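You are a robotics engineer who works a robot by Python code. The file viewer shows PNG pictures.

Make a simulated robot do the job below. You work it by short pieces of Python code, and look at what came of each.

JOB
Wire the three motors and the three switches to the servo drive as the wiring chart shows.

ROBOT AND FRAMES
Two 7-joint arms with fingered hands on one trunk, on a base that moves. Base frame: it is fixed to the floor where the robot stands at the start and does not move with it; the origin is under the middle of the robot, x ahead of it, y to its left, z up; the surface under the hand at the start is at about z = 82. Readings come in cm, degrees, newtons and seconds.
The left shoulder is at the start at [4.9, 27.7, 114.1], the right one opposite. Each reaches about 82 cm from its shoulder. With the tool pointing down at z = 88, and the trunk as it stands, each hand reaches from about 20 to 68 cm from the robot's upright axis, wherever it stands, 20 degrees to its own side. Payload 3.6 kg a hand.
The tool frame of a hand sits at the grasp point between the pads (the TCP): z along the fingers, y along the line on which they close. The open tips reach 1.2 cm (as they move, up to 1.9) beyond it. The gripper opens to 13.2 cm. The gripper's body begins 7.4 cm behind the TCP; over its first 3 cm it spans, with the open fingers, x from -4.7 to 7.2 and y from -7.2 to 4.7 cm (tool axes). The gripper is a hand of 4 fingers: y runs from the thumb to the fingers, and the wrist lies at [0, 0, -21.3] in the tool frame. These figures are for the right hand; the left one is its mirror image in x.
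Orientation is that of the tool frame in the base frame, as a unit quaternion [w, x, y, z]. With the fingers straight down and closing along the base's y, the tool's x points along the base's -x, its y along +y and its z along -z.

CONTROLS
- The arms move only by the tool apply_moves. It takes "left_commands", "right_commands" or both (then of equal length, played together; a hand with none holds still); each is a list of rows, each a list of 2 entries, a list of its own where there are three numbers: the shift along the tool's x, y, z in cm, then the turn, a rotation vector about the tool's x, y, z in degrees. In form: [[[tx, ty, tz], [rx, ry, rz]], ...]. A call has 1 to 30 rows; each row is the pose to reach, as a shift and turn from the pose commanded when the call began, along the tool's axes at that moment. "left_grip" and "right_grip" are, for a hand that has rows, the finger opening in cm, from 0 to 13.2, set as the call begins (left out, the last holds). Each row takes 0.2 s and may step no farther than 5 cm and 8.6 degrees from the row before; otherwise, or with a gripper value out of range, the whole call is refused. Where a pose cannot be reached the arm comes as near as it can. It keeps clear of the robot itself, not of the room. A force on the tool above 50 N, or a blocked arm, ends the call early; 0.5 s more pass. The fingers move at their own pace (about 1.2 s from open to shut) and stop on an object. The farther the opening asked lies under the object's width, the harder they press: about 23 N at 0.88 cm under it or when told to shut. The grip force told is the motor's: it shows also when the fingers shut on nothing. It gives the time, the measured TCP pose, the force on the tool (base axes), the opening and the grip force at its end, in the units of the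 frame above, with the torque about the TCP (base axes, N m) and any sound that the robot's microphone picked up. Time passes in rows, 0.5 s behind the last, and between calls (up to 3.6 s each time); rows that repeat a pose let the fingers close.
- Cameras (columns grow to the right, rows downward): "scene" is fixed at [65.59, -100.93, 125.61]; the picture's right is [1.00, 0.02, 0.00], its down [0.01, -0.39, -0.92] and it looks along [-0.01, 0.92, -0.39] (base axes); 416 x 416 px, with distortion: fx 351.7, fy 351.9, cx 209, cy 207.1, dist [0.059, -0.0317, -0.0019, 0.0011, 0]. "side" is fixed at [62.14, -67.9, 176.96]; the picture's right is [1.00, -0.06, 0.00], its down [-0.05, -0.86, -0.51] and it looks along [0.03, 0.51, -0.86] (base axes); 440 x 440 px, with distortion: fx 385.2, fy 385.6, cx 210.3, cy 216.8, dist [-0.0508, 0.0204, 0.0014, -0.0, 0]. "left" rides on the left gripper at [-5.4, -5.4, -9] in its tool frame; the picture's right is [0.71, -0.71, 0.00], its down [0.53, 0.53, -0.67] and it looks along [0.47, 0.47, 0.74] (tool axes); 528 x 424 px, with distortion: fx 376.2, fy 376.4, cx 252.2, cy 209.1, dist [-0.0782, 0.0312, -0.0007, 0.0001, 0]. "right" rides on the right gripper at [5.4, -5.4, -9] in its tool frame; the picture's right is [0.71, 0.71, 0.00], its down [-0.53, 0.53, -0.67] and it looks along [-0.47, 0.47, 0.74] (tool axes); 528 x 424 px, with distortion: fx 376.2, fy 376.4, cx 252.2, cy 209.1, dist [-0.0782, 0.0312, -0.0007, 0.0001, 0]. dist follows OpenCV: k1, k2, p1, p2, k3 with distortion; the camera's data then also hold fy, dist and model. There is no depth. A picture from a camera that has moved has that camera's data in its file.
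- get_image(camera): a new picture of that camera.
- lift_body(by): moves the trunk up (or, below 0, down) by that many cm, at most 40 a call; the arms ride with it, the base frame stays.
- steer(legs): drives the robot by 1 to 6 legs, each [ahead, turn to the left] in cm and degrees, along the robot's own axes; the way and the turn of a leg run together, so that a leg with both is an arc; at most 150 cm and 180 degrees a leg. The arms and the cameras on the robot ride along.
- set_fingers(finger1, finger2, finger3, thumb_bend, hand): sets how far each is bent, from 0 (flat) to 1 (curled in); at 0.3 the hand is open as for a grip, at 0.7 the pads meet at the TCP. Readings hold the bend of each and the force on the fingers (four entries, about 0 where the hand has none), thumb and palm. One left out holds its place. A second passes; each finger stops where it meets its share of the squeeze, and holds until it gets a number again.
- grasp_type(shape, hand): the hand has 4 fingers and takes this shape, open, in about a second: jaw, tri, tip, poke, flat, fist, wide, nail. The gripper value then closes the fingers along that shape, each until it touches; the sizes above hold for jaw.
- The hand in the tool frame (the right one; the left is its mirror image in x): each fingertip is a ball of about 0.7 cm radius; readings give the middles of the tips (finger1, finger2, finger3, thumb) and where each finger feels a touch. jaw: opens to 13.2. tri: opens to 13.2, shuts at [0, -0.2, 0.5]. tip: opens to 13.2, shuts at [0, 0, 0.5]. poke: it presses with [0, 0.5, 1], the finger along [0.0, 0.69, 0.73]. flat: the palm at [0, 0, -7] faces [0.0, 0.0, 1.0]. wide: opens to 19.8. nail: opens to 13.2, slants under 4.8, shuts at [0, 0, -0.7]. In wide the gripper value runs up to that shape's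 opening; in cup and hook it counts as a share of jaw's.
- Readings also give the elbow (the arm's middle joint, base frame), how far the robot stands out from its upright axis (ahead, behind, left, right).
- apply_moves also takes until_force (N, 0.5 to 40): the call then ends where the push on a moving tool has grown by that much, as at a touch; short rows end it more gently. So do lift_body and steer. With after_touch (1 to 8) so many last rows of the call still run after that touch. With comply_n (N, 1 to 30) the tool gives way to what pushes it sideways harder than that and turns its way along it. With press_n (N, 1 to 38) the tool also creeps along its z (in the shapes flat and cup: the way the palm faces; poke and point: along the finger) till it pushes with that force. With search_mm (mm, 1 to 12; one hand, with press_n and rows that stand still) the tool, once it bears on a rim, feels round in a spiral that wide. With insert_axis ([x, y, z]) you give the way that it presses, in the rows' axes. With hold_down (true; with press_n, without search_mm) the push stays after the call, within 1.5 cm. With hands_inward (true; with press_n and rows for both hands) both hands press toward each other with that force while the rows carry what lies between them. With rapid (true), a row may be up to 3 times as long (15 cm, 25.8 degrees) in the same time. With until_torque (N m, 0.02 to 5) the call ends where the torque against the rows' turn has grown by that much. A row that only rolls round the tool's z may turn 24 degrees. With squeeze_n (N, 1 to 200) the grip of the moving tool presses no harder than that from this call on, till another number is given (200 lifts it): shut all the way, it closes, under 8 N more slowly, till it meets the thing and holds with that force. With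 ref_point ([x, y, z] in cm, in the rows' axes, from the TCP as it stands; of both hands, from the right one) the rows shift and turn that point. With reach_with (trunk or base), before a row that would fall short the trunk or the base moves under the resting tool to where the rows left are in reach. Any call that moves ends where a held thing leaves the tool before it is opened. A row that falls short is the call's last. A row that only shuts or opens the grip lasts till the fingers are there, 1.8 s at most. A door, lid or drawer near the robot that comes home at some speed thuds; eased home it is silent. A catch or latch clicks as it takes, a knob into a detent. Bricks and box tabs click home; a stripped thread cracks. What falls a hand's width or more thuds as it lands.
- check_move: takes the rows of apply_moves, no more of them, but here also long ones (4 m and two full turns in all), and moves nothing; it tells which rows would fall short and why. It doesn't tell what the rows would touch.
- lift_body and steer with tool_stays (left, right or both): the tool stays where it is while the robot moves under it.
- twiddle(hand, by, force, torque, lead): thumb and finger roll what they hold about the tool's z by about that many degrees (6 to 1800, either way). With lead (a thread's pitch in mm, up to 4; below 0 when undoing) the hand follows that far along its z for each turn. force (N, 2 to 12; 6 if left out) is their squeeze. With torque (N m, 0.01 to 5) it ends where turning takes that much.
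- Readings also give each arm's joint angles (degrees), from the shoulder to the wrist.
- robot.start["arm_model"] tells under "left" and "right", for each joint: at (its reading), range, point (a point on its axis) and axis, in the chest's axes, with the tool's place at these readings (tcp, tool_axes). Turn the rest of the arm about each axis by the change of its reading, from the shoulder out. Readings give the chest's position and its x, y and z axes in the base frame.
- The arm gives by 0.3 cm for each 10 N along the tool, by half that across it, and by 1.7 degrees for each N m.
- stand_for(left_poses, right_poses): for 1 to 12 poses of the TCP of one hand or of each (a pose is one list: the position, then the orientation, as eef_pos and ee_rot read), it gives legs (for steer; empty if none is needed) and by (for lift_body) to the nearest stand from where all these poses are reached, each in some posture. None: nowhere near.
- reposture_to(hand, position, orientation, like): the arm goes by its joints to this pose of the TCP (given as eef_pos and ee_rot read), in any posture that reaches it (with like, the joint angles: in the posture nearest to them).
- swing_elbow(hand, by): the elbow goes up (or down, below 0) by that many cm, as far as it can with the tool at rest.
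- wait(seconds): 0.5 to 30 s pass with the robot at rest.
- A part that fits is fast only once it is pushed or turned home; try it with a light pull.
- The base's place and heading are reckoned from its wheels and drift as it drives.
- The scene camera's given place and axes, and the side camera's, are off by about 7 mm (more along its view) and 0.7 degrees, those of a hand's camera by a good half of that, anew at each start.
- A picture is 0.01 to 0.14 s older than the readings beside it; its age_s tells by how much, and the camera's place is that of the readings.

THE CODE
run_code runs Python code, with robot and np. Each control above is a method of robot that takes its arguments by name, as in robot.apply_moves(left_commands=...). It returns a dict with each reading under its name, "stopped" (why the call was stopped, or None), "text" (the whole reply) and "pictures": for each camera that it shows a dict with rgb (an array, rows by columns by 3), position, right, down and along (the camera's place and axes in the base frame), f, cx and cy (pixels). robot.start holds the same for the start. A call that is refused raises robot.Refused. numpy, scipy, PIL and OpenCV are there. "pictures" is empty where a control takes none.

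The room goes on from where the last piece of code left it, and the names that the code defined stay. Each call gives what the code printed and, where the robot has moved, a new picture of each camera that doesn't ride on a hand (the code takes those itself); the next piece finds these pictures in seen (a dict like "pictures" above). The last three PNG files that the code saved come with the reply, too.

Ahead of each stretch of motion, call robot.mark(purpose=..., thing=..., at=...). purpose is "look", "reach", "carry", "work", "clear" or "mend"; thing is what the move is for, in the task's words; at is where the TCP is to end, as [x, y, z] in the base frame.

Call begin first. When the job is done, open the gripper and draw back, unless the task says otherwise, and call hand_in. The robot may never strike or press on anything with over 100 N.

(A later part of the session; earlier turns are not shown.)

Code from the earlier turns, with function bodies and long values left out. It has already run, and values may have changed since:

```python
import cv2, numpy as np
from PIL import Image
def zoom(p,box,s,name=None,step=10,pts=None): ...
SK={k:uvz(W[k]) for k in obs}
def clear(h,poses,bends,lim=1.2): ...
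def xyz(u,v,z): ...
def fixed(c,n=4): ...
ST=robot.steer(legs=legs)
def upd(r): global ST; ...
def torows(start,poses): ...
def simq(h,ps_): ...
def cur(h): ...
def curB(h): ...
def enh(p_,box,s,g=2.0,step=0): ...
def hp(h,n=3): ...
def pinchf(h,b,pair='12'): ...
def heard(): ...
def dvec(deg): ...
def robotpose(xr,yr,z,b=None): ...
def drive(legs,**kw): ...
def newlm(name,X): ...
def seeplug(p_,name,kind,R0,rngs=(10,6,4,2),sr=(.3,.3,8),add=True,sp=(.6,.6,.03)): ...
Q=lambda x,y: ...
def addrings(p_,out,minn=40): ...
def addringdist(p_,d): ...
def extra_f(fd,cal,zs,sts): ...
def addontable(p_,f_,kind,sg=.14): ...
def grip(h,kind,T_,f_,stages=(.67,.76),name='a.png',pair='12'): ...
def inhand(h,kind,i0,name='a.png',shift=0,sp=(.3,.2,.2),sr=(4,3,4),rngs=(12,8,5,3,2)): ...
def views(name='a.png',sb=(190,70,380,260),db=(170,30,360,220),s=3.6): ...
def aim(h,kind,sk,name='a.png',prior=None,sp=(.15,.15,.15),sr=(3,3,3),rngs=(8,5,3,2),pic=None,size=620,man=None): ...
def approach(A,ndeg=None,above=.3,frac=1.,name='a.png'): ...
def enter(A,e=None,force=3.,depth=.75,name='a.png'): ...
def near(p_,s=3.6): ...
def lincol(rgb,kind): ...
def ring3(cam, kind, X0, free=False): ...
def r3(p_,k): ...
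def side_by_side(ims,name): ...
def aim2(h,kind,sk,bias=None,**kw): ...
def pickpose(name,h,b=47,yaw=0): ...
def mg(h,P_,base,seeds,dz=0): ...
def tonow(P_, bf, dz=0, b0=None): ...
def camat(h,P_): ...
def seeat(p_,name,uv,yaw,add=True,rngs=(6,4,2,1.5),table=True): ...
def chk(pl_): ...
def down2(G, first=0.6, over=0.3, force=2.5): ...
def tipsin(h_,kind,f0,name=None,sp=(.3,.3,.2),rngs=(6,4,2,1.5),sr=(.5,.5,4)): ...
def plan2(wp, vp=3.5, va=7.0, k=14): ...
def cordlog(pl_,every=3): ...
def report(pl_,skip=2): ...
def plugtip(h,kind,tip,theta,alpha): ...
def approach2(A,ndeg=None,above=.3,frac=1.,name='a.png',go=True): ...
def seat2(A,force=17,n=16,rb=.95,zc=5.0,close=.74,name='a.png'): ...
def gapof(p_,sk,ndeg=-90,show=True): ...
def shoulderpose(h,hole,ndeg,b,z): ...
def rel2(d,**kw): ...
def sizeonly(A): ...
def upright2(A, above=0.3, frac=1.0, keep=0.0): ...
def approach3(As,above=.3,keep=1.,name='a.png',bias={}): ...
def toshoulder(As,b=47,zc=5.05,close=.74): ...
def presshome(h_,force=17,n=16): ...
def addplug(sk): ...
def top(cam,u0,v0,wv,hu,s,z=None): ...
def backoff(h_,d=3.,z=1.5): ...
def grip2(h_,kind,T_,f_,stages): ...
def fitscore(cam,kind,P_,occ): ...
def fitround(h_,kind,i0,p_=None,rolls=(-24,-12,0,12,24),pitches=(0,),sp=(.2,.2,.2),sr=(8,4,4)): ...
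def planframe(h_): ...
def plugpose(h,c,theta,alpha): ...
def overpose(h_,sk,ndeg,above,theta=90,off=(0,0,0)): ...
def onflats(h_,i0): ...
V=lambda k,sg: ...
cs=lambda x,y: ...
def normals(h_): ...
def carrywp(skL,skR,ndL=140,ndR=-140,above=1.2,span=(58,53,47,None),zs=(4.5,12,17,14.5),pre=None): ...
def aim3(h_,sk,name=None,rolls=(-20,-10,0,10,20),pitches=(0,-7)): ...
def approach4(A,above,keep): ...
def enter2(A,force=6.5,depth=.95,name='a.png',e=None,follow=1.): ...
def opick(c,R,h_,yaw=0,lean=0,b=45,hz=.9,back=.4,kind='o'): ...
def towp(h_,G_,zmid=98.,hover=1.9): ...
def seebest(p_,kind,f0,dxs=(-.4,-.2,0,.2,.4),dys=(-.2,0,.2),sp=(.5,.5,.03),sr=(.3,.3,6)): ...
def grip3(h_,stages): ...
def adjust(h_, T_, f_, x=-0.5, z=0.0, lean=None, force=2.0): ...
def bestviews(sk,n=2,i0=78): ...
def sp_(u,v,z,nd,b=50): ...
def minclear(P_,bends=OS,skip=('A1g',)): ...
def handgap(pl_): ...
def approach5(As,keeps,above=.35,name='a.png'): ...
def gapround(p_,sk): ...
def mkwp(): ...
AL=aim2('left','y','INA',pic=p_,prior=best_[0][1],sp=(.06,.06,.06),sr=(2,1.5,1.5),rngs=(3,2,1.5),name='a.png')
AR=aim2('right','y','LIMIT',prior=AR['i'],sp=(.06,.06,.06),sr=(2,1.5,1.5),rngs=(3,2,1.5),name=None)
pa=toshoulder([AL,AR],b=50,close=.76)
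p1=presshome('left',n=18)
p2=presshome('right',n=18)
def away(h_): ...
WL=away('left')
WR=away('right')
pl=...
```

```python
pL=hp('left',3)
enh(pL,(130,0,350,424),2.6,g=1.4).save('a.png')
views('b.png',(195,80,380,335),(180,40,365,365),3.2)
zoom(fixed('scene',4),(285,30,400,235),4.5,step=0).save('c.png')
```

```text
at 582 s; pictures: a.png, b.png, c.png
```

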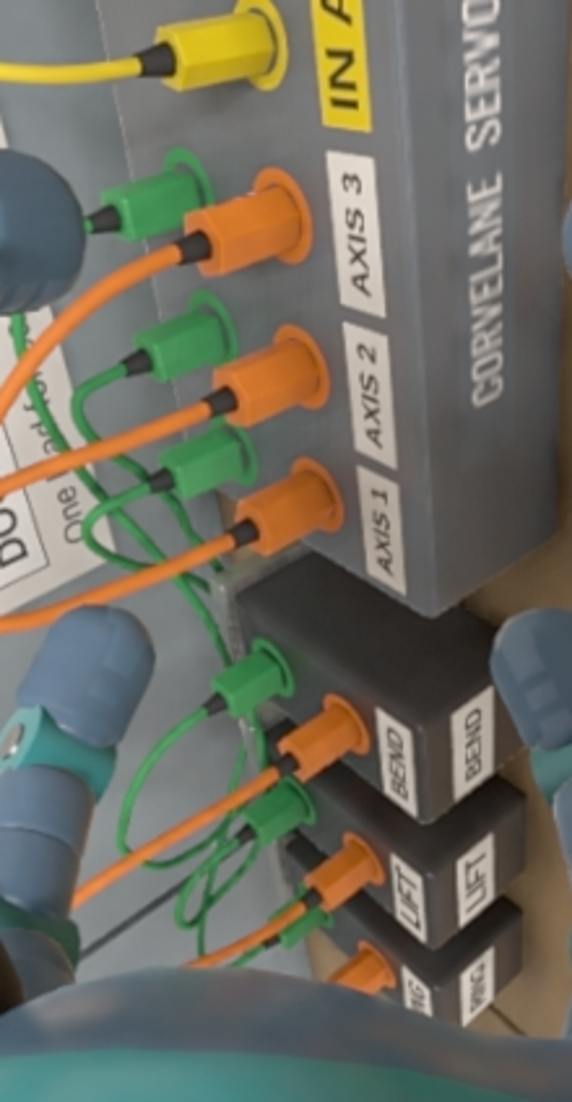

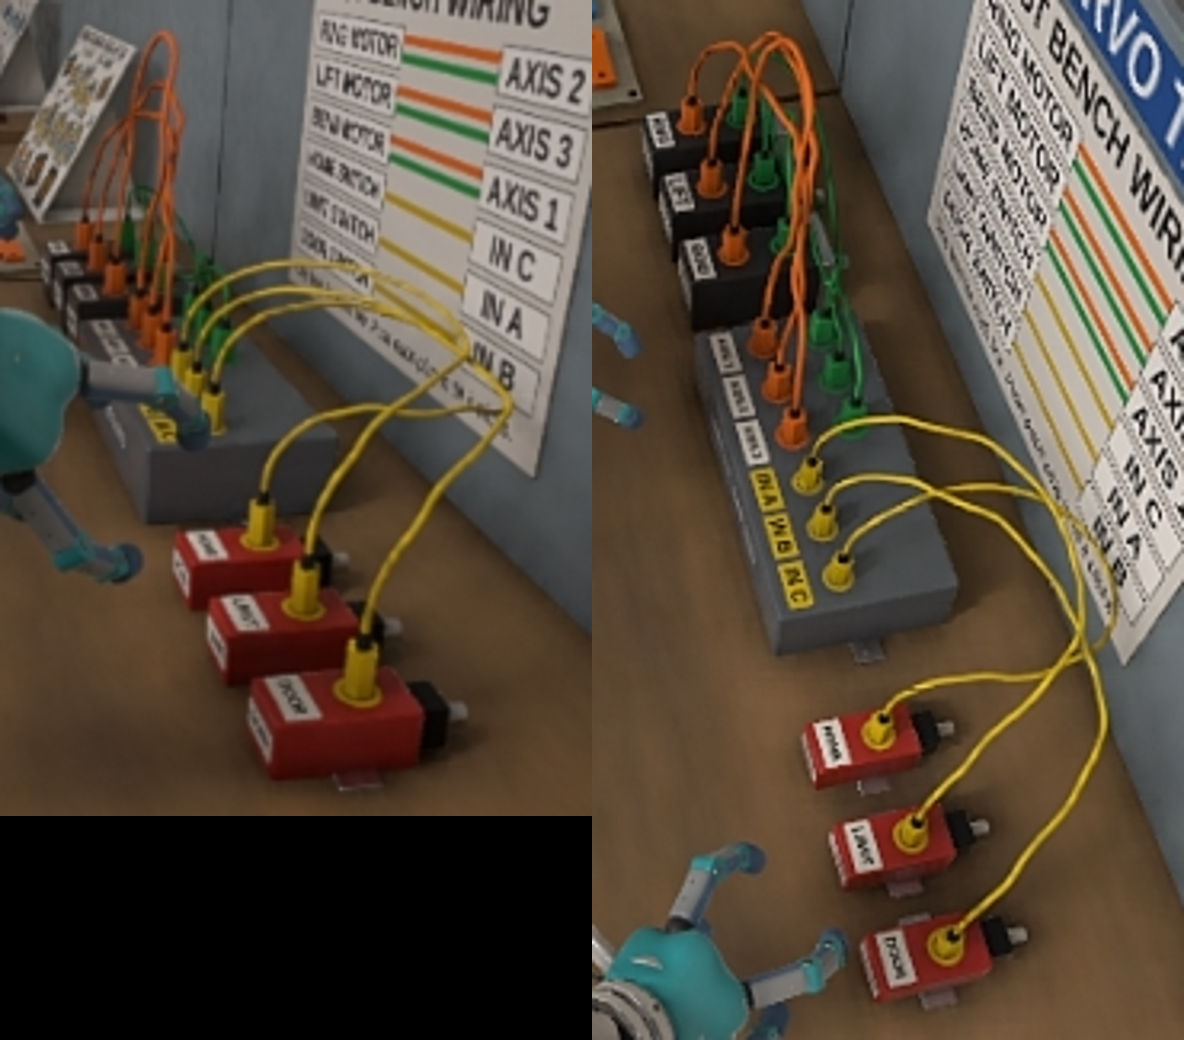

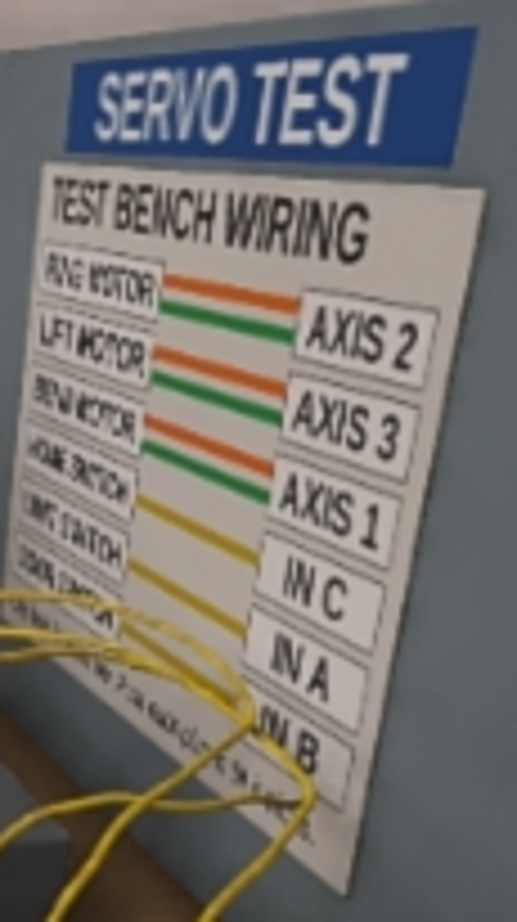

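```python
for h_ in ('left','right'): print(h_,list(clear(h_,[cur(h_)],ST[h_+'_bend'],14).items())[:3],ST[h_+'_finger forces'],ST[h_+'_width'])
```

```text
left [] [0.1, 0.0, 0.1, 0.0, 0.0, 0.0] 7.89
right [(('f2tip', 'cordDOOR'), 9)] [0.1, 0.0, 0.1, 0.0, 0.0, 0.0] 7.92
at 582 s; pictures: none, as the robot has not moved
```

Request:
hand_in()

```text
Handed in.
```

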